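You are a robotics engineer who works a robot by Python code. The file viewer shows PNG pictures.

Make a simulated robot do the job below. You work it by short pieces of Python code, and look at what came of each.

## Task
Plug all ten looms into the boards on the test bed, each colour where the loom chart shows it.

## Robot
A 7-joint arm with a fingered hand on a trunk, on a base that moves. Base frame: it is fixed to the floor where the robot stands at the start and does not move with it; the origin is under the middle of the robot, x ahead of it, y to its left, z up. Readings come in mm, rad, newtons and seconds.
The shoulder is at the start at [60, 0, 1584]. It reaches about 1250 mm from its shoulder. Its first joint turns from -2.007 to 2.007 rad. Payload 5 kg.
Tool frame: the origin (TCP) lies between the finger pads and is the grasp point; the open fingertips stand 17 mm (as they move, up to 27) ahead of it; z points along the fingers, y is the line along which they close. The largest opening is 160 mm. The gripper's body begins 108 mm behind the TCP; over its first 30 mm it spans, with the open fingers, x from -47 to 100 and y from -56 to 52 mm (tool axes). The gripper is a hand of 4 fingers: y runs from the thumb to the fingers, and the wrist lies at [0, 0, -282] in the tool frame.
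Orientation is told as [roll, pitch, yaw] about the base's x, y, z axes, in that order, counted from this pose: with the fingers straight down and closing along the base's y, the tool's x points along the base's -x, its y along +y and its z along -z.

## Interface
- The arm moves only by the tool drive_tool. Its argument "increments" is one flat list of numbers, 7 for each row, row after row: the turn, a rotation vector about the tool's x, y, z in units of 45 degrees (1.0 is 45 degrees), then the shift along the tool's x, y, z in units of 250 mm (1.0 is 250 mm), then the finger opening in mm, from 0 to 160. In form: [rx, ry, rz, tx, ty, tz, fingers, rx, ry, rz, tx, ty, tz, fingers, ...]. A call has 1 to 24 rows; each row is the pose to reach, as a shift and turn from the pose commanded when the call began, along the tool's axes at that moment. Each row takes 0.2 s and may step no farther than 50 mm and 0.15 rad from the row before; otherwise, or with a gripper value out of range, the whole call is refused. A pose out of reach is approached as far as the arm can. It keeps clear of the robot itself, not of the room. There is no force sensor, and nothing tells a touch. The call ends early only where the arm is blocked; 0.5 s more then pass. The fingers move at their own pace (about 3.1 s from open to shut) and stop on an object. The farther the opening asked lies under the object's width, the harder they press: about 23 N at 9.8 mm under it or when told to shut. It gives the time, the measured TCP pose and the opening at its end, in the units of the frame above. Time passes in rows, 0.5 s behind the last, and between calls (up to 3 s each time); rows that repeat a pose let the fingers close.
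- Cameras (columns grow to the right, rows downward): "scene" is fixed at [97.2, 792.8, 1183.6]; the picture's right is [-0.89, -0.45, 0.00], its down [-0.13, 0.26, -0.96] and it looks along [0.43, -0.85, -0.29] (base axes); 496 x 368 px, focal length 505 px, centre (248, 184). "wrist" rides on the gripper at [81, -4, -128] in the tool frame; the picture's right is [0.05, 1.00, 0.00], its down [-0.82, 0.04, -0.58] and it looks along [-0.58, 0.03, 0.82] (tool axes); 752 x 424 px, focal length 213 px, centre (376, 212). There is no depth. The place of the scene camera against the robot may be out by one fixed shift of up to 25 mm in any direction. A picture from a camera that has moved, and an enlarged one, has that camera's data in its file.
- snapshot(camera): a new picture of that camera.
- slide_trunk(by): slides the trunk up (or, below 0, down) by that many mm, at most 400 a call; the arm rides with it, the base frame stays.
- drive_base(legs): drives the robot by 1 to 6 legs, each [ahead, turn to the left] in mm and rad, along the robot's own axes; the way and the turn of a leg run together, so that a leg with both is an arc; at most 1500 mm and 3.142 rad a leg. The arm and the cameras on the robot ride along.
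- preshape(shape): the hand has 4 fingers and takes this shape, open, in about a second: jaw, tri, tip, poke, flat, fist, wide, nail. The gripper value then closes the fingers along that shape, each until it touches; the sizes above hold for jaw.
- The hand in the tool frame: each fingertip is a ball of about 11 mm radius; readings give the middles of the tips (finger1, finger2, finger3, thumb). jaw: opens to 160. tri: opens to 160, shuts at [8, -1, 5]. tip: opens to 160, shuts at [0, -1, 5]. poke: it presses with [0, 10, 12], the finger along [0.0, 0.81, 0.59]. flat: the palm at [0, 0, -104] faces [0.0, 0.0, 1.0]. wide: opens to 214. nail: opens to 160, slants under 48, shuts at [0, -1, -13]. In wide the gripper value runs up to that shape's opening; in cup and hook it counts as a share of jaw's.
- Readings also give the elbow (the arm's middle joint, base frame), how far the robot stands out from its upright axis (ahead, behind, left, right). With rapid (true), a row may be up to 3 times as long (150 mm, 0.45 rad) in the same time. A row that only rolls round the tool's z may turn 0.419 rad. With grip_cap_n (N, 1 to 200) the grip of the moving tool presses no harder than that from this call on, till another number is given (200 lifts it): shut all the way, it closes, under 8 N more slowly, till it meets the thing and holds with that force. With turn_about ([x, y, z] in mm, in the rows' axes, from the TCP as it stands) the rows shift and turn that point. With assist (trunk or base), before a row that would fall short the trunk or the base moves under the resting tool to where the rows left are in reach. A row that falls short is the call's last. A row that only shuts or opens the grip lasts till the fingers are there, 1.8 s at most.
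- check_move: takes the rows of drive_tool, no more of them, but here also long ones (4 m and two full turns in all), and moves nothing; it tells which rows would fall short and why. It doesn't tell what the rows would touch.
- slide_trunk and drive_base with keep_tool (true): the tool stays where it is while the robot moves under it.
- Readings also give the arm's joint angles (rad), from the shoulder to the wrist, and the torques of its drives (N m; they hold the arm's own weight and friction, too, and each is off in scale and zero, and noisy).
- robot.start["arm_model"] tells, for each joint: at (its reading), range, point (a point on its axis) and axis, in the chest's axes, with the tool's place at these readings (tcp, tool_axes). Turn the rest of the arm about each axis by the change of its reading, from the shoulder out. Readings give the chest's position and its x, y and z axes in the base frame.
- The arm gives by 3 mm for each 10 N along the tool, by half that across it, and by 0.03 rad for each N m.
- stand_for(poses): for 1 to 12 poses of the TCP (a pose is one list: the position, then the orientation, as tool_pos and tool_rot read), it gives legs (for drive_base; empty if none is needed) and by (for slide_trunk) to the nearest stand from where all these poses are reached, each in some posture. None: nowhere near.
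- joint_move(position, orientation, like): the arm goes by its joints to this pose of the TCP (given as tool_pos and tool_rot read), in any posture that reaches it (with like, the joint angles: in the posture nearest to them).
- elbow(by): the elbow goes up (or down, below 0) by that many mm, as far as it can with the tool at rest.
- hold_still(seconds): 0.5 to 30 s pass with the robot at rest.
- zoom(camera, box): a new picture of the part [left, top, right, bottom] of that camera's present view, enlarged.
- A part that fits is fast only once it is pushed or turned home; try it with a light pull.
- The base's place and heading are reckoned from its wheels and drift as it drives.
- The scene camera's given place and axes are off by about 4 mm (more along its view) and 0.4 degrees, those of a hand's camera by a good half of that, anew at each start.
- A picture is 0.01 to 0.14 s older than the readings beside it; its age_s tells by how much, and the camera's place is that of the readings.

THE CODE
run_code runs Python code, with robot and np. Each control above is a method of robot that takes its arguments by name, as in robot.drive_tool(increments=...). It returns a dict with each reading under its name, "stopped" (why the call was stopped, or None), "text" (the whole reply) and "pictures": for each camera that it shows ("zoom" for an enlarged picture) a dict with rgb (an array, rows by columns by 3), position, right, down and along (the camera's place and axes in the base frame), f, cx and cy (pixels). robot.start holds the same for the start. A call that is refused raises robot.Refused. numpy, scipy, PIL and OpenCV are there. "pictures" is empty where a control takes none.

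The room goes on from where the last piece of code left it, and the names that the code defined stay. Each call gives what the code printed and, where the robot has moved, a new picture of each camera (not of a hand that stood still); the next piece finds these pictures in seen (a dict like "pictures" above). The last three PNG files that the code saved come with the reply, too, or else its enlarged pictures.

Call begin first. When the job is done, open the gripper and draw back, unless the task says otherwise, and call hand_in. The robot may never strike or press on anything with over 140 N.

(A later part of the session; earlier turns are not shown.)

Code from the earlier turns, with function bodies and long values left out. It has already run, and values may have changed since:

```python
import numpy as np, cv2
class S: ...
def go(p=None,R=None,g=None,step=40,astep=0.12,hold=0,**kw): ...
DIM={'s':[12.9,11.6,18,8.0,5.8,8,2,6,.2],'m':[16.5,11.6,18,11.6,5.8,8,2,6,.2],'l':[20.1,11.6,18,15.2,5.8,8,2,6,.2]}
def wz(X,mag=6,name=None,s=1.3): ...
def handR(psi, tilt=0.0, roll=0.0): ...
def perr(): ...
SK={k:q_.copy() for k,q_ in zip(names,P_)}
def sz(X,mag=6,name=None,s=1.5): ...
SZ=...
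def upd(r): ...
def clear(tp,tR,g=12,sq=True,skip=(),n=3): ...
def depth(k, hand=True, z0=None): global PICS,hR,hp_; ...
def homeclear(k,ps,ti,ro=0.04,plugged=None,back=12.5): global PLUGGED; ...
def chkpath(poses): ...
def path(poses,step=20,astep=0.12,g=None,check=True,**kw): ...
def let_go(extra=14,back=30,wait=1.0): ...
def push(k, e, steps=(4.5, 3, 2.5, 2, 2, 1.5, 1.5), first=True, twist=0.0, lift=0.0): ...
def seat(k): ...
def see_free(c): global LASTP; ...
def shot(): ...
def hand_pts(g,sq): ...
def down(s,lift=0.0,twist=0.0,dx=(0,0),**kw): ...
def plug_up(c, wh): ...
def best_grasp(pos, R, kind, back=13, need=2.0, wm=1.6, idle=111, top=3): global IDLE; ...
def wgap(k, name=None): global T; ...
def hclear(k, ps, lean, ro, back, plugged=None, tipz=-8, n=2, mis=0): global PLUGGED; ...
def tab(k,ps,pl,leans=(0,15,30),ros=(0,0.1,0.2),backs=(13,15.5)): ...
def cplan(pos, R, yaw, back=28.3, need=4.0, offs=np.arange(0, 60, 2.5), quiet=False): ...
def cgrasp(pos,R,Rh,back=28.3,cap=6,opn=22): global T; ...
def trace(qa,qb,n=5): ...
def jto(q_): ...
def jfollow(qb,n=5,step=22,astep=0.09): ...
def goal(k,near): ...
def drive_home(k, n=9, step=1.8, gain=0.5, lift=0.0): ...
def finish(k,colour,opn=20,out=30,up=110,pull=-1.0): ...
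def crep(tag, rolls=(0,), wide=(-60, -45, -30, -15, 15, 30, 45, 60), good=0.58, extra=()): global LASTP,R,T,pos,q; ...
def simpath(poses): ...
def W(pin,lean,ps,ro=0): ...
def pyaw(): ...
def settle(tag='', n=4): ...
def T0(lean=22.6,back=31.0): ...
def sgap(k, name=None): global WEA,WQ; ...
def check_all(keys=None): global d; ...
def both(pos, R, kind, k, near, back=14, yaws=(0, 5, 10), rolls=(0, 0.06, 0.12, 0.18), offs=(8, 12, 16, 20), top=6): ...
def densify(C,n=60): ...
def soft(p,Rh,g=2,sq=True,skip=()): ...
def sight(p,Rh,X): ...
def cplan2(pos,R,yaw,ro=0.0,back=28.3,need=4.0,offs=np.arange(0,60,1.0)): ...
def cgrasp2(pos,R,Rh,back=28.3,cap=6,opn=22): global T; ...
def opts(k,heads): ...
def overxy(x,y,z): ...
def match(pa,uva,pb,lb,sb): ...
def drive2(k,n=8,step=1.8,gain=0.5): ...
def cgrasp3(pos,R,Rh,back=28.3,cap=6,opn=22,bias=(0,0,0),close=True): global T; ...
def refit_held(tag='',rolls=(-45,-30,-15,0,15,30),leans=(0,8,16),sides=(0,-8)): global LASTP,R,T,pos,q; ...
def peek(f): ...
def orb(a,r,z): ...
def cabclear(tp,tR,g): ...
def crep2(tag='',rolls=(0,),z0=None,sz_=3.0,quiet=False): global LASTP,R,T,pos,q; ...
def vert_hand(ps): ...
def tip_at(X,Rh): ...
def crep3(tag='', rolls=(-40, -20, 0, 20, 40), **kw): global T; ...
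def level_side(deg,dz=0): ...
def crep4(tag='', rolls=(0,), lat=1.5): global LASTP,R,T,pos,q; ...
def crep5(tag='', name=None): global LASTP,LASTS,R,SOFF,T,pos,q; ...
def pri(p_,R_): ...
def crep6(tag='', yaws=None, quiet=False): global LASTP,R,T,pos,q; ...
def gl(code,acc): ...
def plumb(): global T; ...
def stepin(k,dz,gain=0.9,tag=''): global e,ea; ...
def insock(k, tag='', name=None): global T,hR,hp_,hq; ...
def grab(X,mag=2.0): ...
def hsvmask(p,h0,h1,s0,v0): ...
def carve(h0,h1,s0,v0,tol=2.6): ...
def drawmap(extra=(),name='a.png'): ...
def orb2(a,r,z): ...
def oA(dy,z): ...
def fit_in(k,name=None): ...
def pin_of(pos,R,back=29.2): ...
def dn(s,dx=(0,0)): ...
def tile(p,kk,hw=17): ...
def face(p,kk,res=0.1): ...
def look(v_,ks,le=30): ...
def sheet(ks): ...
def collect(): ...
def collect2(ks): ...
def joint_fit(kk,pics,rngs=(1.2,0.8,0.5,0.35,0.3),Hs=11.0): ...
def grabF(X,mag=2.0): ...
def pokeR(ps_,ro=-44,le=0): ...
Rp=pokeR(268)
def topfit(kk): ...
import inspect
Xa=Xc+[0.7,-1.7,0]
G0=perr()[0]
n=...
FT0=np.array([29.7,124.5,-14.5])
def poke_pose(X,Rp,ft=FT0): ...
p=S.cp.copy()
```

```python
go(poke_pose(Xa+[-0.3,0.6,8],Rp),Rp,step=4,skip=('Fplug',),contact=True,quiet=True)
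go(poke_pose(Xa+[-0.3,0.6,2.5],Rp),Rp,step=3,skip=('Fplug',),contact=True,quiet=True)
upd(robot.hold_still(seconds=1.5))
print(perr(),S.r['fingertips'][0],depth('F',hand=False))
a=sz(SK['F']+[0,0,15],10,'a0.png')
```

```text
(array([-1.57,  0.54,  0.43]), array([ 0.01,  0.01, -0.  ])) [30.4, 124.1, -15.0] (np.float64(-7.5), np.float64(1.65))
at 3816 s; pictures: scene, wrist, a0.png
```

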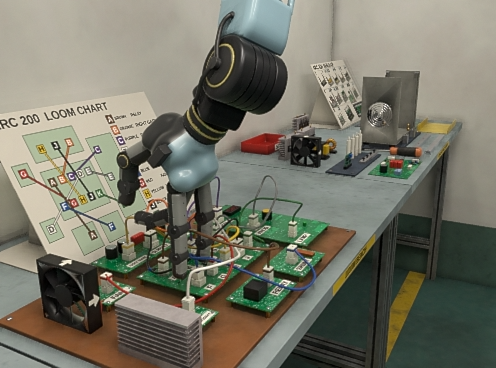

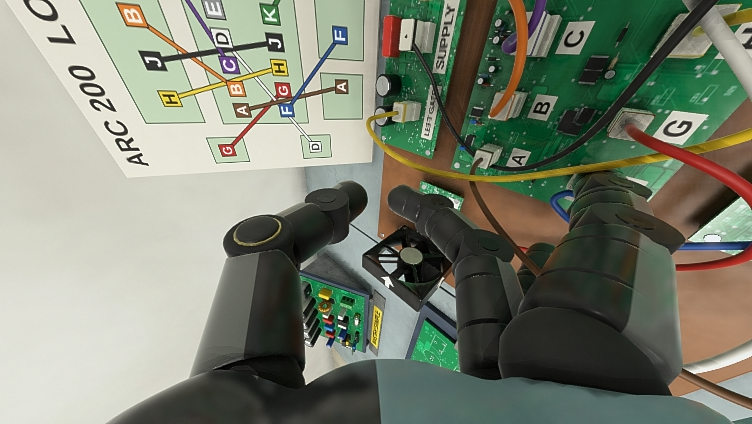

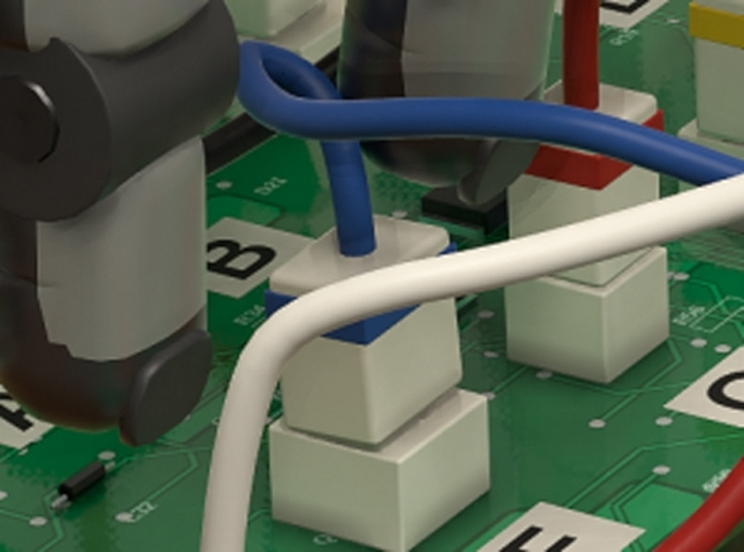

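```python
def jab(offs,g=14):
    rows=[]
    for o in offs:
        t=S.cR.T@np.array(o,float)/250; rows+=[0,0,0,*map(float,t),g]
    r=robot.drive_tool(increments=rows); upd(r); print(r['stopped'],r['fingertips'][0],perr()[0]); return r
p_before=S.cp.copy()
jab([[0,0,-2],[0,0,-4],[0,0,-5.5],[-.2,-.2,-7],[-.4,-.4,-8.5],[-.5,-.5,-8.5],[-.5,-.5,-8.5],[-.5,-.5,-5],[-.5,-.5,-1],[0,0,0]])
print(S.cp-p_before)
upd(robot.hold_still(seconds=1.0))
print(S.r['fingertips'][0],depth('F',hand=False))
a=sz(SK['F']+[0,0,15],10,'a0.png')
```

```text
None [30.0, 125.4, -15.6] [-0.89 -1.36  1.54]
[0. 0. 0.]
[29.1, 125.4, -14.8] (np.float64(-7.75), np.float64(1.56))
at 3820 s; pictures: scene, wrist, a0.png
```

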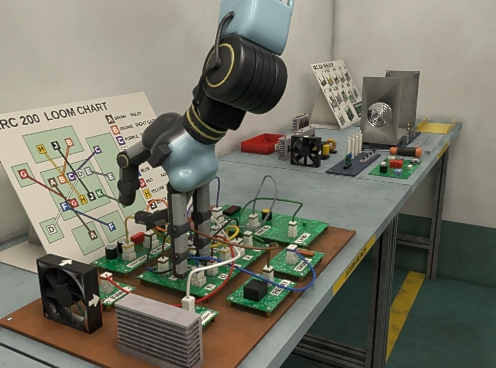

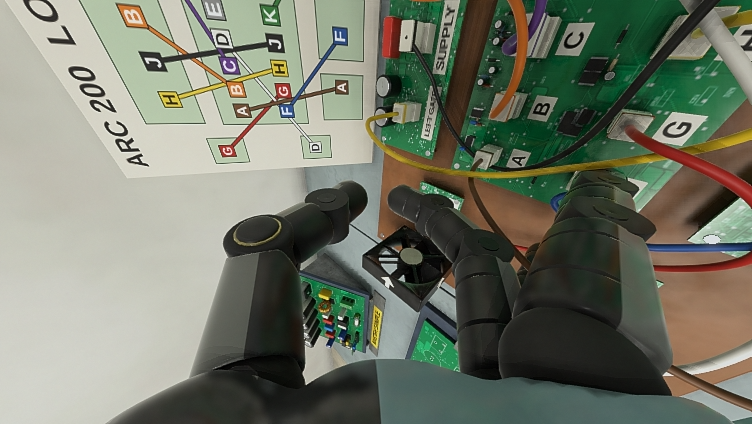

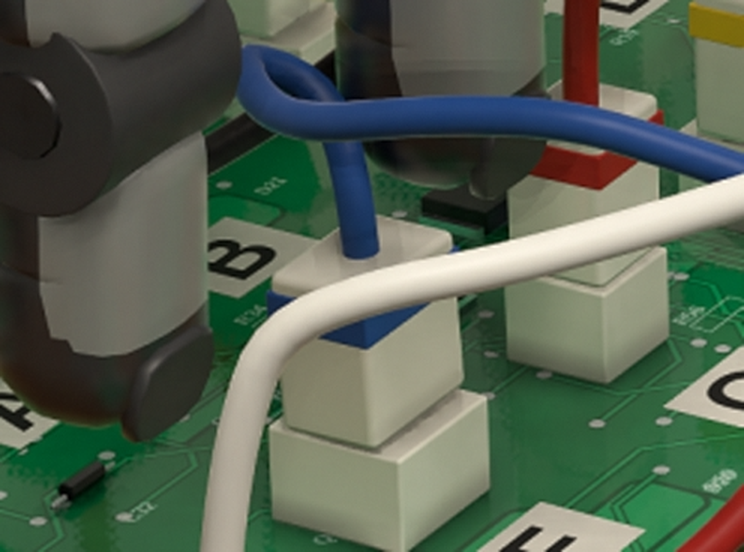

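```python
jab([[0,0.5,-2],[0,0.5,-4],[0,.3,-6],[-.2,0,-8],[-.4,-.5,-9.5],[-.6,-1,-11],[-.7,-1.2,-11],[-.7,-1.2,-11],[-.7,-1.2,-6],[-.5,-1.2,-1],[0,0,0]])
upd(robot.hold_still(seconds=1.0))
print(S.r['fingertips'][0],depth('F',hand=False))
a=sz(SK['F']+[0,0,15],10,'a0.png')
```

```text
None [29.1, 125.4, -14.8] [ 0.01 -1.47 -0.06]
[30.2, 124.0, -15.3] (np.float64(-8.5), np.float64(1.72))
at 3824 s; pictures: scene, wrist, a0.png
```

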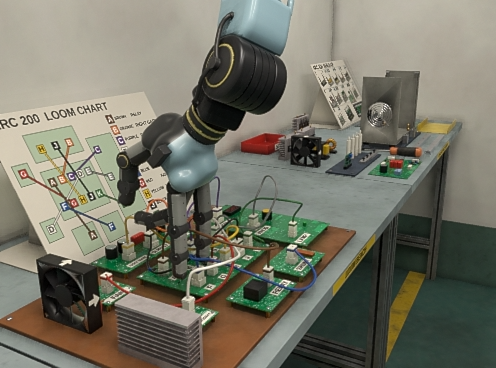

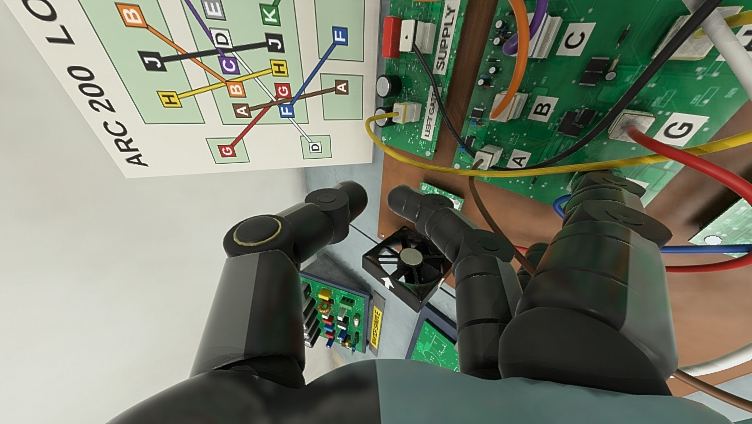

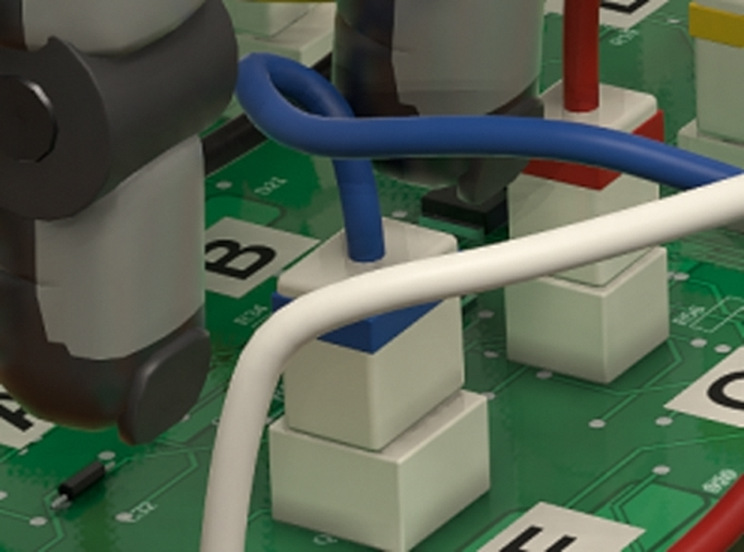

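```python
pa=sz(SK['F']+[0,0,5],6)
print('before',joint_fit('F',[pa]))
jab([[0,0.5,-2],[0,0.5,-4],[0,.5,-6],[-.2,0.3,-8],[-.4,-.3,-10],[-.6,-.8,-11.5],[-.7,-1.2,-12.5],[-.7,-1.4,-12.5],[-.7,-1.4,-12.5],[-.7,-1.4,-6],[-.5,-1.2,-1],[0,0,0]])
upd(robot.hold_still(seconds=1.0))
print(S.r['fingertips'][0],depth('F',hand=False))
pa=sz(SK['F']+[0,0,5],6)
print('after',joint_fit('F',[pa]))
print('G',joint_fit('G',[sz(SK['G']+[0,0,5],6)]))
a=sz(SK['F']+[0,0,15],10,'a0.png')
```

```text
before (np.float64(-0.1782543489495243), array([-1.4,  0.4, -0.7]), [0.69])
None [30.3, 127.0, -17.2] [-1.48 -0.96 -1.27]
[30.2, 123.1, -13.7] (np.float64(-7.75), np.float64(1.73))
after (np.float64(-0.20922344235136373), array([ 0.6,  3.7, -0.2]), [0.64])
G (np.float64(-0.12551043863890865), array([ 0.3, -0.2,  0.8]), [0.68])
at 3828 s; pictures: scene, wrist, a0.png
```

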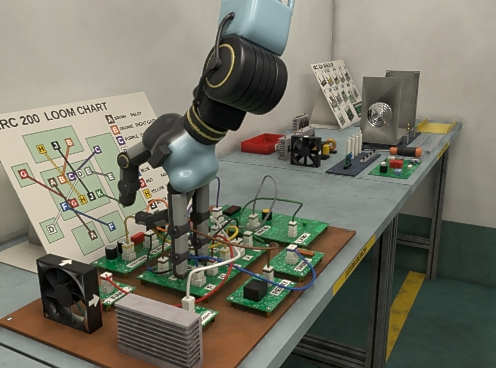

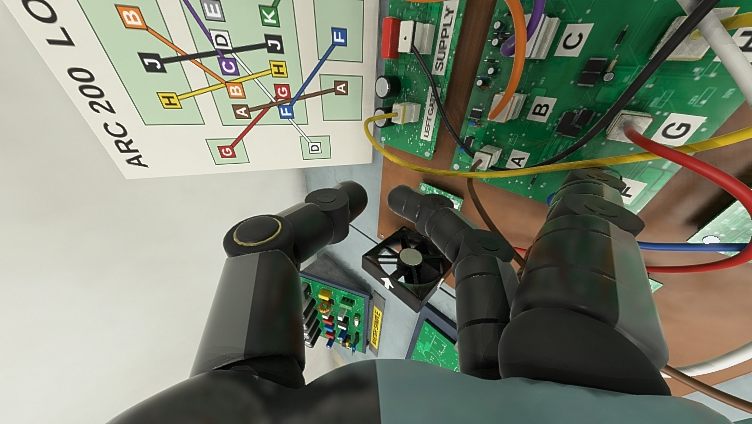

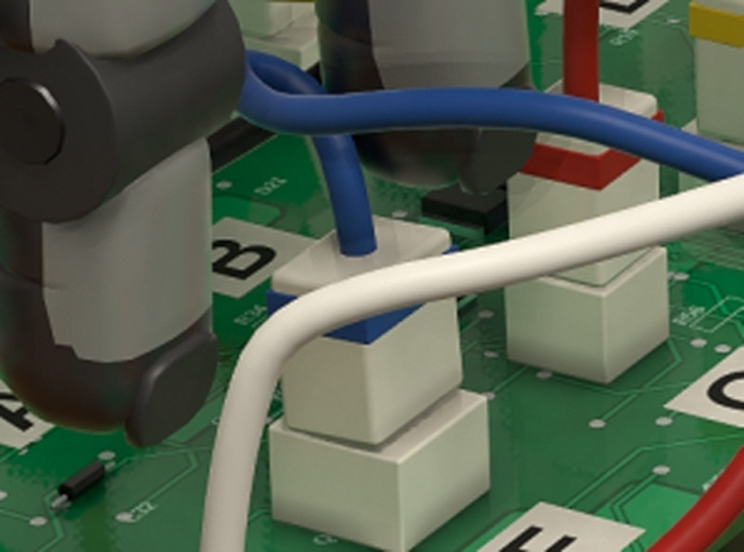

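```python
upd(robot.hold_still(seconds=2.0)); print(S.r['fingertips'][0])
jab([[0,0.5,-2],[0,0.5,-4],[0,.3,-6],[-.4,0,-8],[-.7,-.5,-9.5],[-1,-1,-11],[-1.1,-1.2,-11],[-1.1,-1.2,-11],[-1.1,-1.2,-6],[-.8,-1.2,-1],[0,0,0]])
upd(robot.hold_still(seconds=1.0))
print(S.r['fingertips'][0],depth('F',hand=False))
pa=sz(SK['F']+[0,0,5],6)
print('after',joint_fit('F',[pa]))
a=sz(SK['F']+[0,0,15],10,'a0.png')
```

```text
[30.2, 124.9, -15.0]
None [30.3, 126.6, -16.0] [-0.26  0.33 -1.56]
[29.7, 124.7, -15.1] (np.float64(-8.75), np.float64(1.79))
after (np.float64(-0.29395205497012766), array([-0.2,  0.8,  0.1]), [0.69])
at 3833 s; pictures: scene, wrist, a0.png
```

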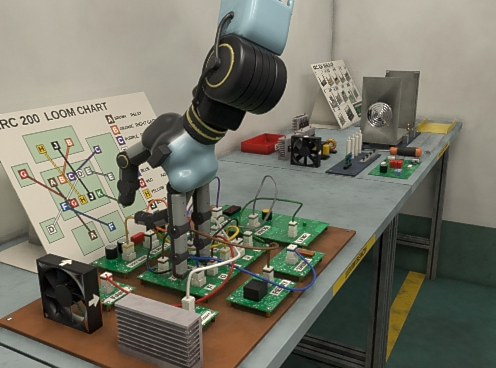

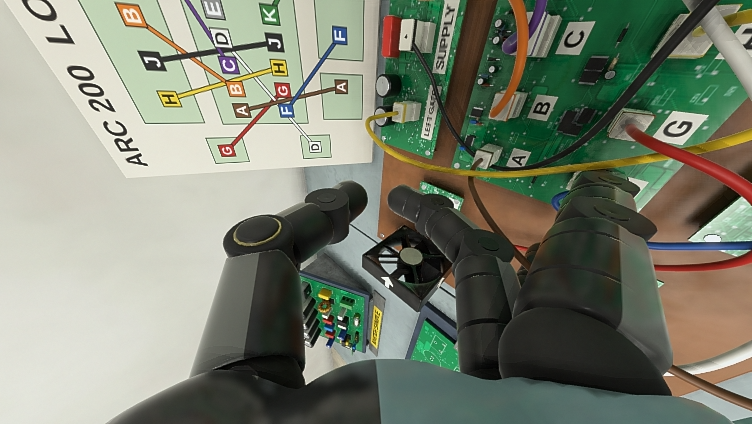

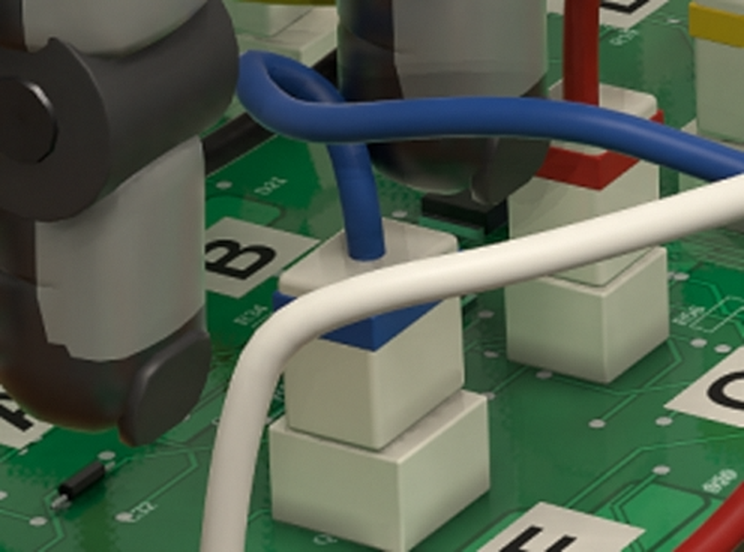

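```python
p=S.cp.copy()
go(p+[0,0,22],Rp,step=5,skip=('Fplug',),contact=True,quiet=True)
sz(SK['F']+[0,0,45],4,'a0.png')
go(p+[0,0,45],Rp,step=6,skip=('Fplug',),contact=True,quiet=True)
sz(SK['F']+[0,0,55],4,'a1.png')
print(depth('F',hand=False))
```

```text
(np.float64(-8.5), np.float64(1.72))
at 3836 s; pictures: scene, wrist, a0.png, a1.png
```

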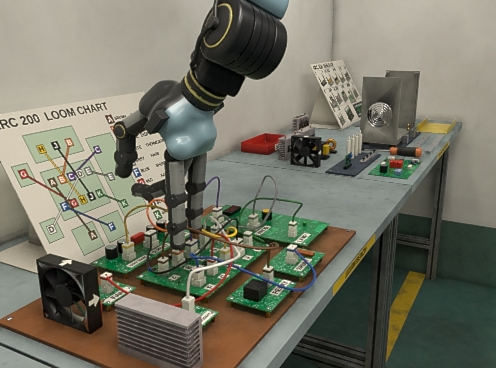

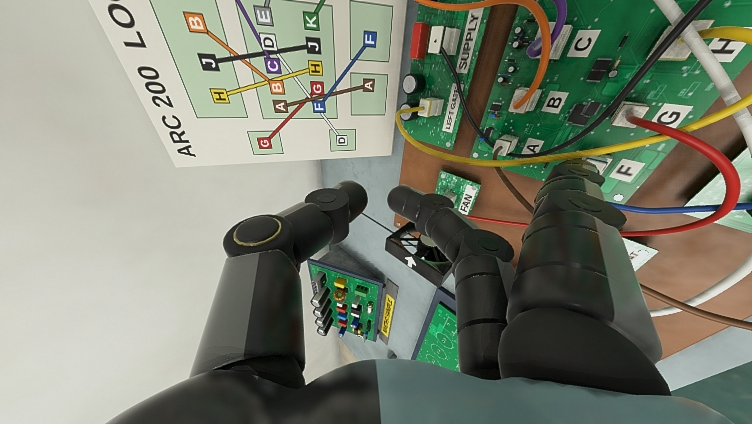

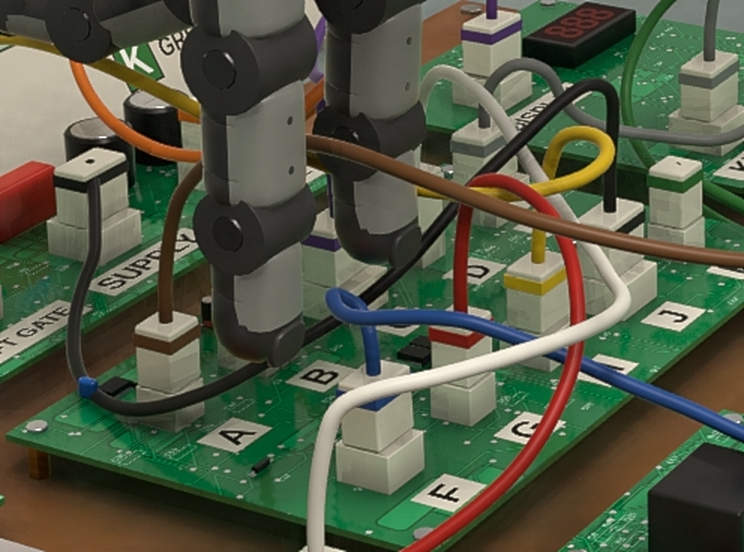

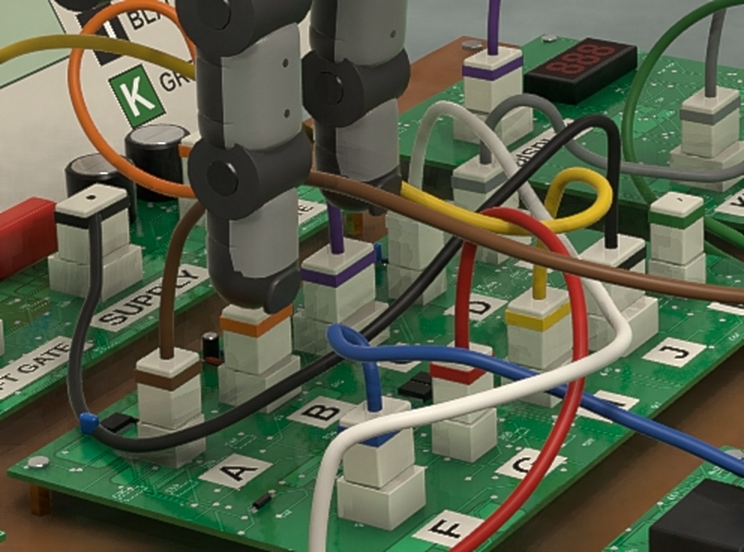

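```python
go(p+[0,6,58],Rp,step=5,skip=('Fplug',),contact=True,quiet=True)
sz(SK['F']+[0,0,65],4,'a0.png')
go(p+[0,6,80],Rp,step=6,skip=('Fplug',),contact=True,quiet=True)
sz(SK['F']+[0,0,65],4,'a1.png')
print(depth('F',hand=False))
```

```text
(np.float64(-8.5), np.float64(1.66))
at 3838 s; pictures: scene, wrist, a0.png, a1.png
```

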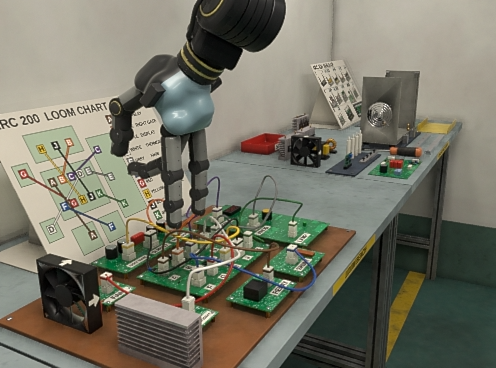

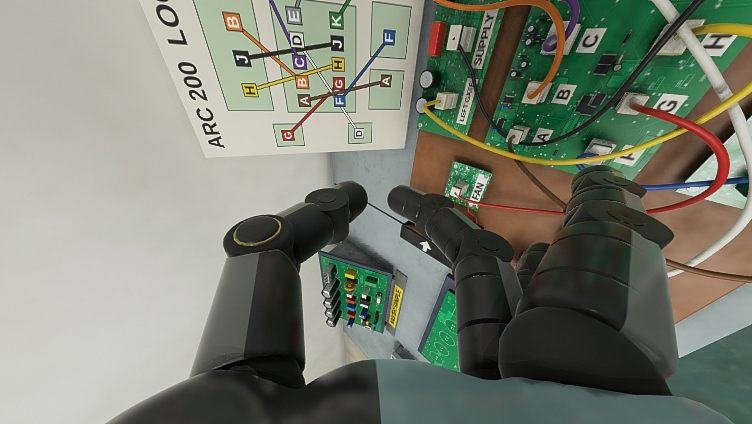

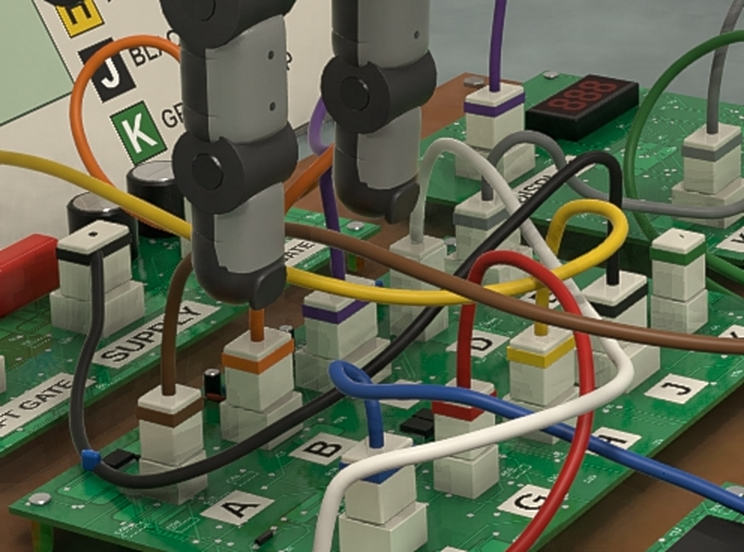

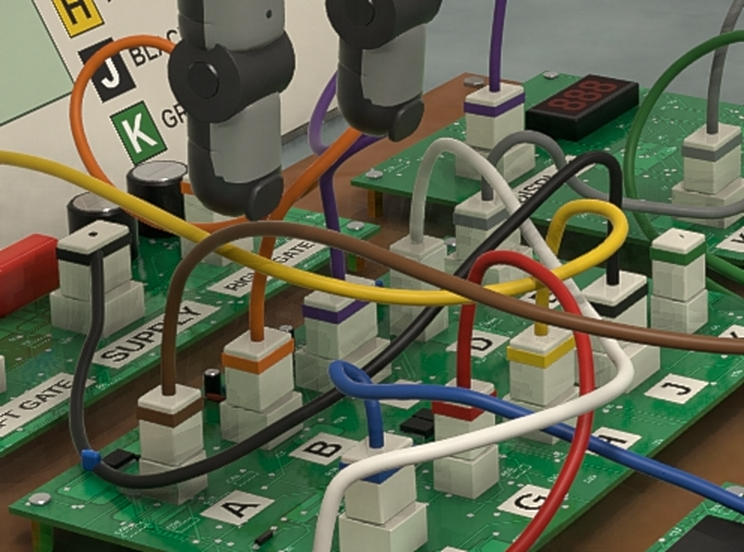

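```python
go(p+[0,6,160],Rp,step=15,skip=('Fplug',),contact=True,quiet=True)
print(check_all())
for k in ('F','DISPLAY','B','C','RGATE','KNOB','H','LGATE'):
    print(k,joint_fit(k,[sz(SK[k]+[0,0,5],6)]))
sz(SK['DISPLAY']+[0,0,15],10,'a0.png')
sz(SK['DISPLAY']+[0,20,50],3,'a1.png')
print(SZ['DISPLAY'],DIM[SZ['DISPLAY']])
```

```text
{'SHUNT': (-8.75, 1.92), 'F': (-8.5, 1.6), 'KNOB': (-8.5, 2.28), 'LAMP': (-8.75, 2.23), 'C': (-8.5, 1.73), 'DISPLAY': (-7.25, 1.63), 'B': (-8.75, 2.15), 'RGATE': (-8.0, 1.69), 'THERMO': (-8.75, 1.94), 'D': (-8.0, 1.38), 'H': (-8.75, 1.92), 'K': (-8.5, 1.95), 'LGATE': (-8.75, 2.15), 'J': (-8.75, 1.84), 'SUPPLY': (-8.5, 2.19), 'G': (-8.75, 1.42), 'E': (-8.5, 1.81), 'FAN': (-8.75, 1.98), 'RELAY': (-8.5, 1.89), 'A': (-8.5, 2.33)}
None
F (np.float64(-0.23007754835252414), array([0.6, 2.5, 0. ]), [0.62])
DISPLAY (np.float64(0.28305436809882106), array([ 2.3, -0.2,  0.1]), [0.83])
B (np.float64(0.2319505704447627), array([-1.4, -1.2,  0.3]), [0.81])
C (np.float64(0.1146530251992783), array([-1.2, -0.4, -0.2]), [0.7])
RGATE (np.float64(0.012850124319521749), array([0.2, 0.7, 0.1]), [0.71])
KNOB (np.float64(0.012458675121548706), array([-0.3, -0.9,  1. ]), [0.89])
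H (np.float64(-0.0462243100926839), array([-0.1, -1.4, -0.2]), [0.71])
LGATE (np.float64(-0.0887889571592454), array([ 0.3, -0. , -0.8]), [0.93])
l [20.1, 11.6, 18, 15.2, 5.8, 8, 2, 6, 0.2]
at 3840 s; pictures: scene, wrist, a0.png, a1.png
```

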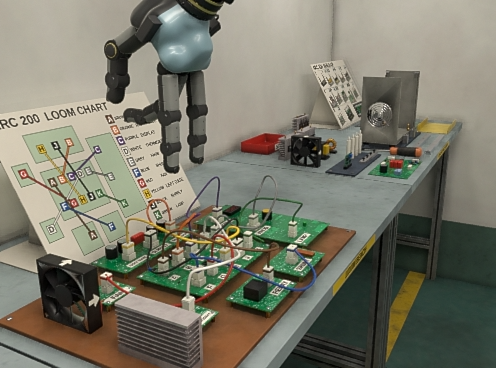

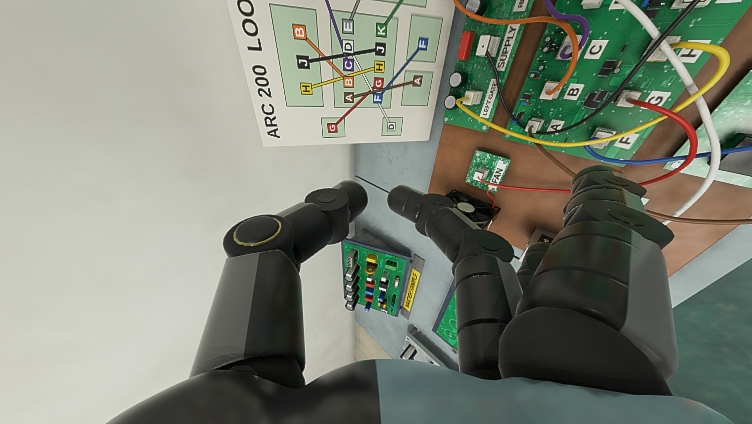

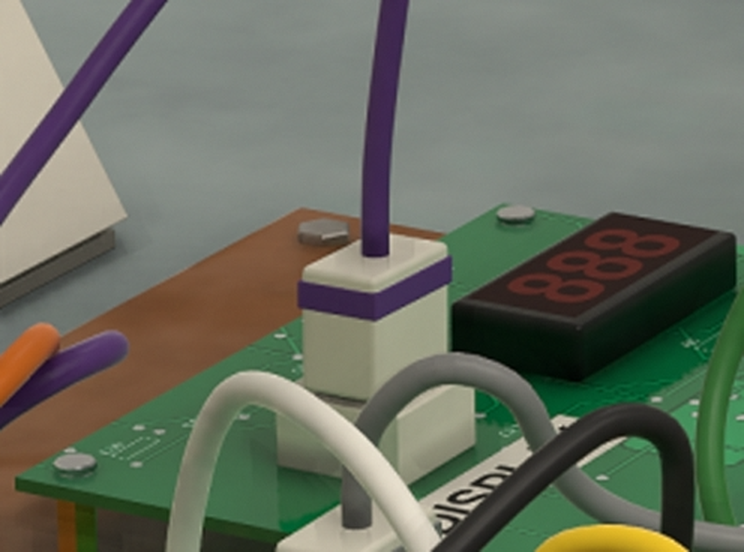

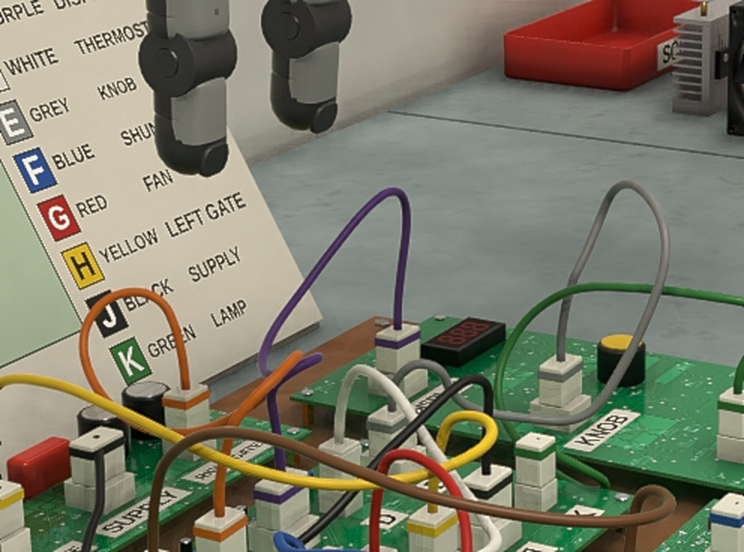

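```python
Rq=pokeR(178)
print(Rq.round(2), Rq@FT0, Rq@np.array([-30.6,125.1,-14.5]))
Xn=S.cp+S.cR@FT0; print(Xn)
XD=SK['DISPLAY']+[0,12.0,28.5]; print(XD)
Xh=np.array([XD[0]+24,XD[1]+4,1000.])
poses=[]
for s_ in np.linspace(0,1,7)[1:]:
    R_=pokeR(268-90*s_); poses.append((poke_pose(Xn+(Xh-Xn)*s_,R_),R_))
print(chkpath(poses))
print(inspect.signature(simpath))
try: print(simpath(poses+[(poke_pose(XD+[24,4,10],Rq),Rq),(poke_pose(XD,Rq),Rq)]))
except Exception as e: print('sim',e)
for p_,R_ in poses+[(poke_pose(XD+[24,4,10],Rq),Rq),(poke_pose(XD,Rq),Rq)]: print(p_.round(0),clear(p_,R_,g=14))
sz(SK['F']+[0,0,15],10,'a0.png')
```

```text
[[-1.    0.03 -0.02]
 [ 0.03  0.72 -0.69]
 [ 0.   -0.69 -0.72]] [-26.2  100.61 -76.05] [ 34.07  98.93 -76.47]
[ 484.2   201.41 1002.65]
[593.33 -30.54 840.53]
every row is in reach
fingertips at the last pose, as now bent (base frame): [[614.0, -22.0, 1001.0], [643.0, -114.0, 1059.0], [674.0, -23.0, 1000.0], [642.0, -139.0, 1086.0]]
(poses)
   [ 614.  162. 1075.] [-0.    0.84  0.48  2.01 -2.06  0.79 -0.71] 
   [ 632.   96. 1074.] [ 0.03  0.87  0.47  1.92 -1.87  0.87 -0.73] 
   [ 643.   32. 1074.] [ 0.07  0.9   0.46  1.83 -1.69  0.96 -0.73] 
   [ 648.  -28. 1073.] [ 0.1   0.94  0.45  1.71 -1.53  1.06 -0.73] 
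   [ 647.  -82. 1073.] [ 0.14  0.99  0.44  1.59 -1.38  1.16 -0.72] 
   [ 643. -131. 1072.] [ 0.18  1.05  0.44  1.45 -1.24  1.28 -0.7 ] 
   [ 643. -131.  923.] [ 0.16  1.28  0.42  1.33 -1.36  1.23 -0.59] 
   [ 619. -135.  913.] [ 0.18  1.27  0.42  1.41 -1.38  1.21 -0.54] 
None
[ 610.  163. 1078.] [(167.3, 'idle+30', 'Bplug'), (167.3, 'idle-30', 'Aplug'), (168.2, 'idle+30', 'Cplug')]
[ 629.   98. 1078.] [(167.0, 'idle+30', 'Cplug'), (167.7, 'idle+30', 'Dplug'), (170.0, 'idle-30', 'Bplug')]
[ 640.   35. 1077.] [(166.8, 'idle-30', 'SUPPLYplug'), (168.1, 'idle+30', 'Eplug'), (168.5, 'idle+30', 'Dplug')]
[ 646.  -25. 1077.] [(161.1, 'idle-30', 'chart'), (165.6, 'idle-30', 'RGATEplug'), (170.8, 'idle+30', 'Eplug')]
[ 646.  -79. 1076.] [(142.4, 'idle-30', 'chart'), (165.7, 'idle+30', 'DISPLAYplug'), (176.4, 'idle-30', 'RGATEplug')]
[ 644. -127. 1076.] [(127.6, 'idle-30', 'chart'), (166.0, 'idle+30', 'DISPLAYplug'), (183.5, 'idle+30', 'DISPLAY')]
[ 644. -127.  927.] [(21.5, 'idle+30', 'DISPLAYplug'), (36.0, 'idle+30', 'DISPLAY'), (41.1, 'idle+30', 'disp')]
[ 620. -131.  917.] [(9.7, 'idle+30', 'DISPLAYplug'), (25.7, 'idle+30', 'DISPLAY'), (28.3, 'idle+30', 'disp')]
at 3840 s; pictures: scene, wrist, a0.png
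```

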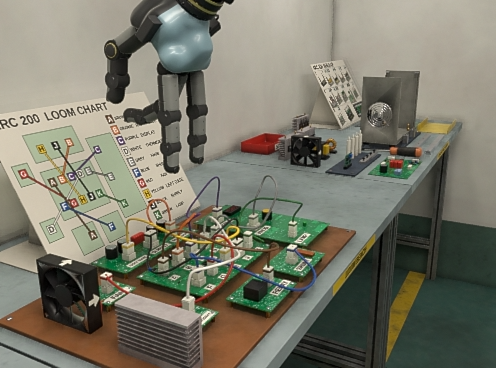

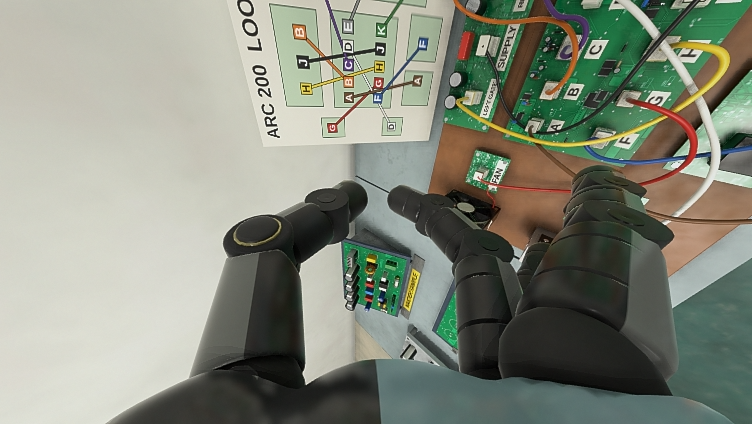

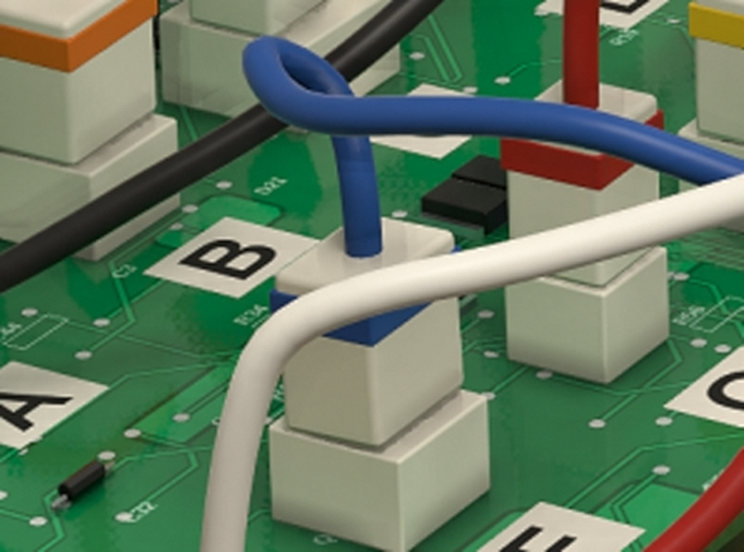

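```python
def corner_track(ref,cur,box):
    l,t,r_,b=box
    A=cv2.cvtColor(ref['rgb'],cv2.COLOR_RGB2GRAY).astype(np.float32)[t:b,l:r_]
    B=cv2.cvtColor(cur['rgb'],cv2.COLOR_RGB2GRAY).astype(np.float32)[t-20:b+20,l-20:r_+20]
    m=cv2.matchTemplate(B,A,cv2.TM_CCOEFF_NORMED); iy,ix=np.unravel_index(m.argmax(),m.shape)
    def sub(a,b_,c): return 0.5*(a-c)/(a-2*b_+c)
    return np.round([ix-20+sub(m[iy,ix-1],m[iy,ix],m[iy,ix+1]),iy-20+sub(m[iy-1,ix],m[iy,ix],m[iy+1,ix])],2)
refF=sz(SK['F']+[0,0,15],10)
print(refF['rgb'].shape)
for dt in (5,15,30):
    upd(robot.hold_still(seconds=dt))
    c=sz(SK['F']+[0,0,15],10,'a0.png')
    print(dt,'top',corner_track(refF,c,(335,205,465,258)),'band',corner_track(refF,c,(340,325,420,380)),'sock',corner_track(refF,c,(270,470,490,520)),depth('F',hand=False))
sz(SK['F']+[-40,-50,30],3,'a1.png')
```

```text
(368, 496, 3)
Traceback (most recent call last):
  File "code728", line 13, in <module>
    print(dt,'top',corner_track(refF,c,(335,205,465,258)),'band',corner_track(refF,c,(340,325,420,380)),'sock',corner_track(refF,c,(270,470,490,520)),depth('F',hand=False))
                                                                 ~~~~~~~~~~~~^^^^^^^^^^^^^^^^^^^^^^^^^^
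  File "code728", line 7, in corner_track
    return np.round([ix-20+sub(m[iy,ix-1],m[iy,ix],m[iy,ix+1]),iy-20+sub(m[iy-1,ix],m[iy,ix],m[iy+1,ix])],2)
                                                                                             ~^^^^^^^^^
IndexError: index 21 is out of bounds for axis 0 with size 21
at 3845 s; pictures: scene, wrist, a0.png
```

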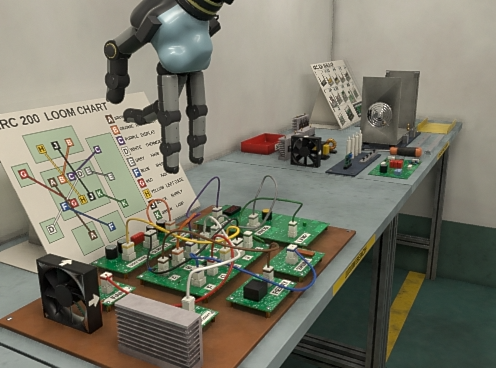

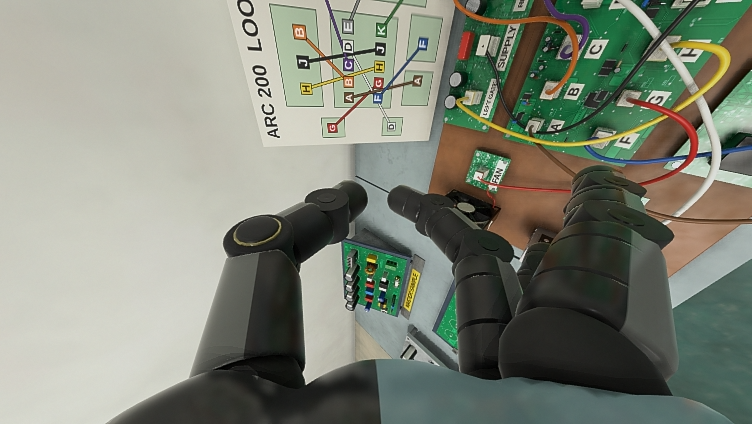

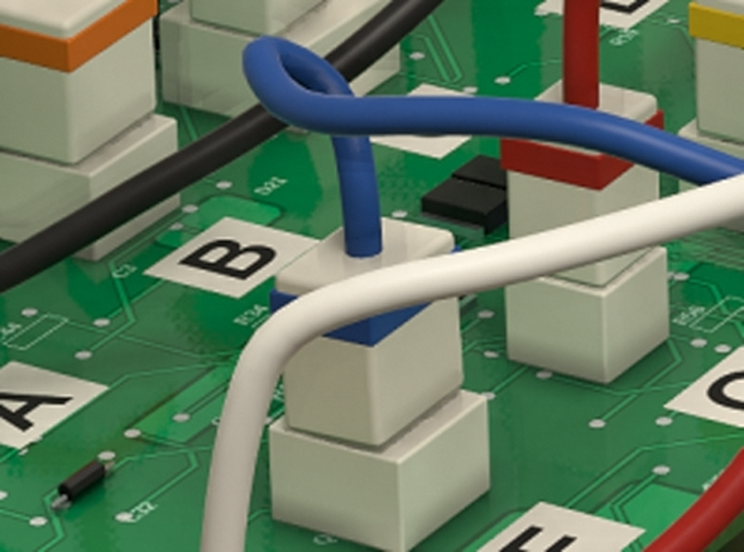

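```python
def bx(b): return tuple(int(v/1.5) for v in b)
for dt in (15,30):
    upd(robot.hold_still(seconds=dt))
    c=sz(SK['F']+[0,0,15],10,'a0.png')
    print(dt,'top',corner_track(refF,c,bx((335,205,465,258))),'band',corner_track(refF,c,bx((340,325,420,380))),'sock',corner_track(refF,c,bx((270,470,490,515))),'loop',corner_track(refF,c,bx((240,35,360,130))),depth('F',hand=False))
sz(SK['F']+[-50,-60,20],3,'a1.png')
wz(SK['F']+[-10,0,25],4,'a2.png')
```

```text
15 top [ 0.01 -0.01] band [-0. -0.] sock [ 0.01 -0.  ] loop [-0.   -0.01] (np.float64(-8.5), np.float64(1.59))
30 top [ 0.   -0.01] band [0. 0.] sock [ 0.01 -0.01] loop [-0.01 -0.01] (np.float64(-8.5), np.float64(1.59))
at 3890 s; pictures: scene, wrist, a0.png, a1.png, a2.png
```

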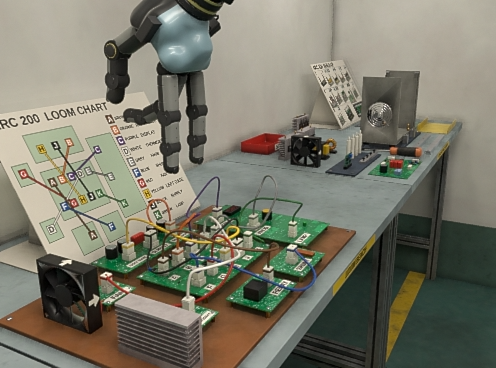

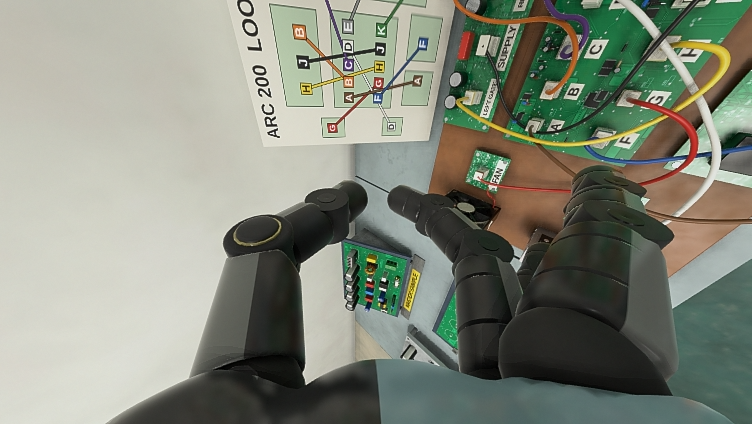

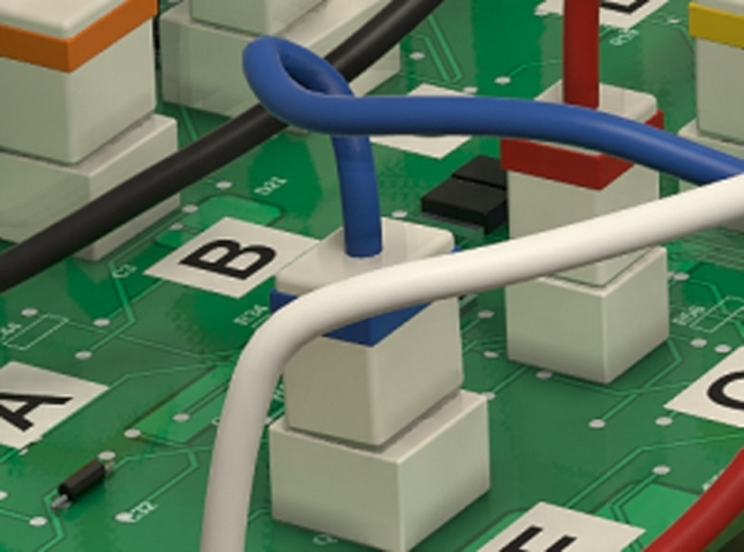

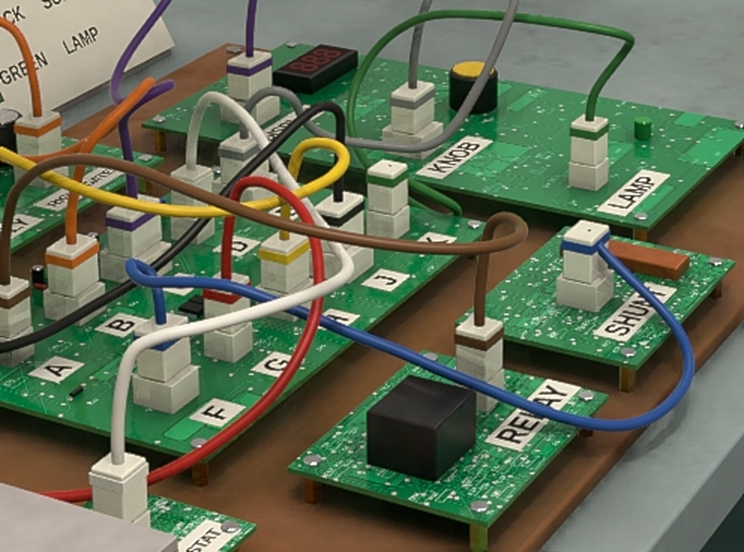

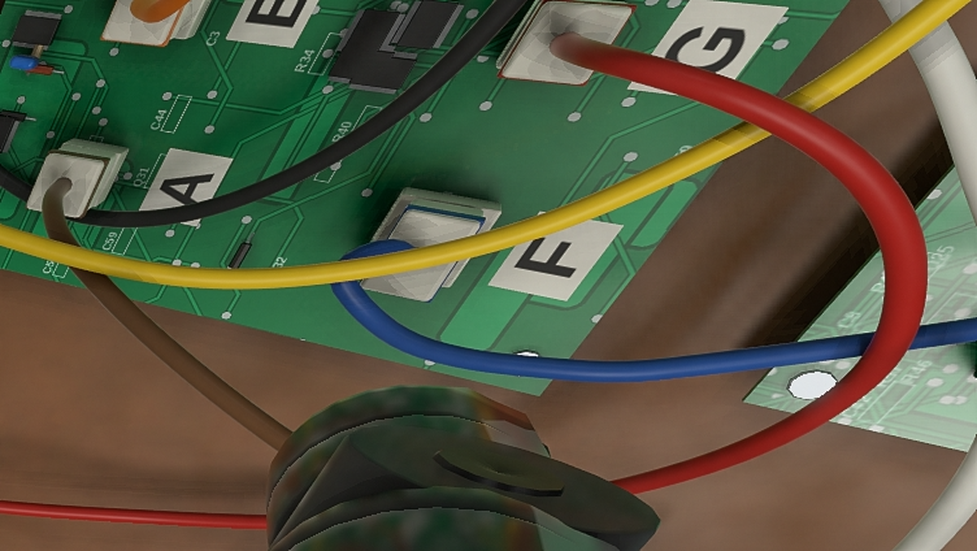

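```python
import dis
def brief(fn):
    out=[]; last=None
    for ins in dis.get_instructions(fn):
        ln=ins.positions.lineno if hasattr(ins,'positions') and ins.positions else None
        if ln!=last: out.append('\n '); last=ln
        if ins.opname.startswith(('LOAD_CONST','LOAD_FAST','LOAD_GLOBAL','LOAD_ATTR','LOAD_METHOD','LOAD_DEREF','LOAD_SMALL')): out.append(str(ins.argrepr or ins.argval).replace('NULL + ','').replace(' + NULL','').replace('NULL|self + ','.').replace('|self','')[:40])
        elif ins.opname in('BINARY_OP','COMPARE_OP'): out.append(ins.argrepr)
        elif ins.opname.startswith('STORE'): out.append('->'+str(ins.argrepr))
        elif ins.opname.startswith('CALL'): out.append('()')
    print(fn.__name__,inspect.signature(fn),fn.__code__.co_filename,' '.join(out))
for fn in (push,seat,let_go,drive_home,finish,homeclear): brief(fn)
sz(SK['F']+[0,0,15],2,'a0.png')
```

```text
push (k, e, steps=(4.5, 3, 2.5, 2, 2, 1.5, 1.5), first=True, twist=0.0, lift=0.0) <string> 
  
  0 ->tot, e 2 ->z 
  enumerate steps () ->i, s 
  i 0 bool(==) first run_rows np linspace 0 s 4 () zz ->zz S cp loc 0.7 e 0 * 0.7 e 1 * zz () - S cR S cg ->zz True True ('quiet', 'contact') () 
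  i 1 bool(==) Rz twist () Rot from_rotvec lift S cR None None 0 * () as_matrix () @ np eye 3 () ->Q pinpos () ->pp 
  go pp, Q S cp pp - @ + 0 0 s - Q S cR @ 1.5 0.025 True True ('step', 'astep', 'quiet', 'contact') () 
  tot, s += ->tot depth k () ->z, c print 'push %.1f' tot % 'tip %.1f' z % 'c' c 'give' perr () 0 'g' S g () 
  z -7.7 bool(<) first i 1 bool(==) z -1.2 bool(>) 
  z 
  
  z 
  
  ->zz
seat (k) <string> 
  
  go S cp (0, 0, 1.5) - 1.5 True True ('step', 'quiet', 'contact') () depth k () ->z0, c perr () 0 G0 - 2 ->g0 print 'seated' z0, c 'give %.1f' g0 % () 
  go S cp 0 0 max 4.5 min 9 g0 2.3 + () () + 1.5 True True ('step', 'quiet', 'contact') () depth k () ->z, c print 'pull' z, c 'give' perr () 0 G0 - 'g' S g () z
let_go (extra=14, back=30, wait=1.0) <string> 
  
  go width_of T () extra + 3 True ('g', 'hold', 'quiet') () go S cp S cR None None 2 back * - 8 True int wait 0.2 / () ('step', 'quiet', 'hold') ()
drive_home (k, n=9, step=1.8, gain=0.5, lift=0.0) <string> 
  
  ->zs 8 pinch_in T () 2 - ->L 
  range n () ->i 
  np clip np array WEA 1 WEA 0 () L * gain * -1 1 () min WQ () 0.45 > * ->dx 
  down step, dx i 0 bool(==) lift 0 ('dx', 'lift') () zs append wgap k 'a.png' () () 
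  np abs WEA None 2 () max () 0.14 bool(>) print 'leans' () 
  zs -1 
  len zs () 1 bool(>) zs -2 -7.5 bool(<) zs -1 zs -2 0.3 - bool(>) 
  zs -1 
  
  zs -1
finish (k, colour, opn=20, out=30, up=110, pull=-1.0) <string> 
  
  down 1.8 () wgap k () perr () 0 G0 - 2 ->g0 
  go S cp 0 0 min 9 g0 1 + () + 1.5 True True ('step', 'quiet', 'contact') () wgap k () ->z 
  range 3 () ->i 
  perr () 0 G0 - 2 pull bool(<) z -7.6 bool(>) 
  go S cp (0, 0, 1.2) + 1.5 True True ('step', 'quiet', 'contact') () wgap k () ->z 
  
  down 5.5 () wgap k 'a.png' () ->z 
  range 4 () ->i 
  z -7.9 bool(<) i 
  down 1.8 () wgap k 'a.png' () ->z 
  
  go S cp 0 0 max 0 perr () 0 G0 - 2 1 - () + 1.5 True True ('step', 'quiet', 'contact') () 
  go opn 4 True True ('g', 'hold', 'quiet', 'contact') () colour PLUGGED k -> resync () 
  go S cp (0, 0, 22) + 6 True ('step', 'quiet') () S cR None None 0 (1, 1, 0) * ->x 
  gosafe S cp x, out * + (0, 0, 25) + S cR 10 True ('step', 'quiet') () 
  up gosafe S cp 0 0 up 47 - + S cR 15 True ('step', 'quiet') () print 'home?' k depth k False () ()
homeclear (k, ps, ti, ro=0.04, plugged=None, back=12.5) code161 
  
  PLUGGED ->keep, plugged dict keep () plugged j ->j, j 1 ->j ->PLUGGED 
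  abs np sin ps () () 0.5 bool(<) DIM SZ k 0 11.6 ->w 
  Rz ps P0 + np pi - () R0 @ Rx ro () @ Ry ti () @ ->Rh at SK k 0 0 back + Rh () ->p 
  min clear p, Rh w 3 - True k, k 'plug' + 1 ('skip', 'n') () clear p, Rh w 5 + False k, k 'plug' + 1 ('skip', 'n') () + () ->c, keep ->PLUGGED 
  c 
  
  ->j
at 3890 s; pictures: a0.png
```

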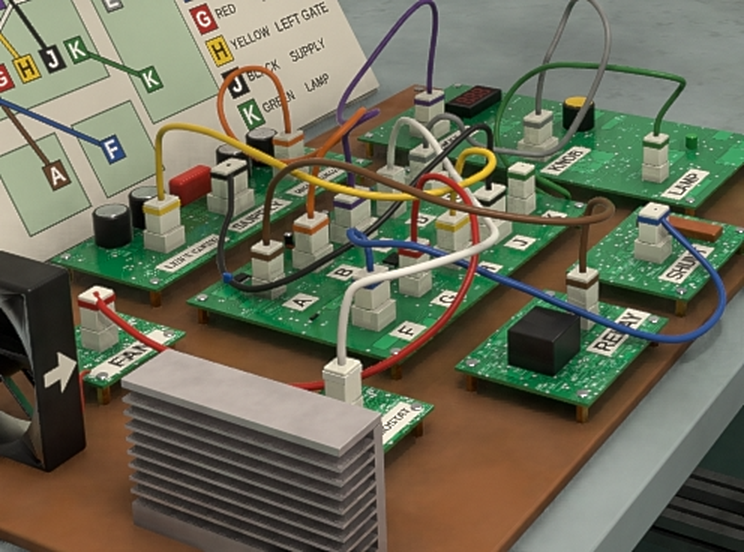

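```python
path(poses,step=20)
upd(robot.hold_still(seconds=0.8))
print(perr(),S.r['fingertips'])
v1=wz(SK['DISPLAY']+[0,20,50],2,'a0.png')
v2=sz(SK['DISPLAY']+[0,20,70],3,'a1.png')
```

```text
(array([ 0.19,  0.24, -0.98]), array([ 0.01,  0.  , -0.  ])) [[30.2, 123.8, -14.7], [0.1, 17.5, 6.2], [-30.6, 125.1, -14.5], [0.3, -19.1, 3.0]]
at 3895 s; pictures: scene, wrist, a0.png, a1.png
```

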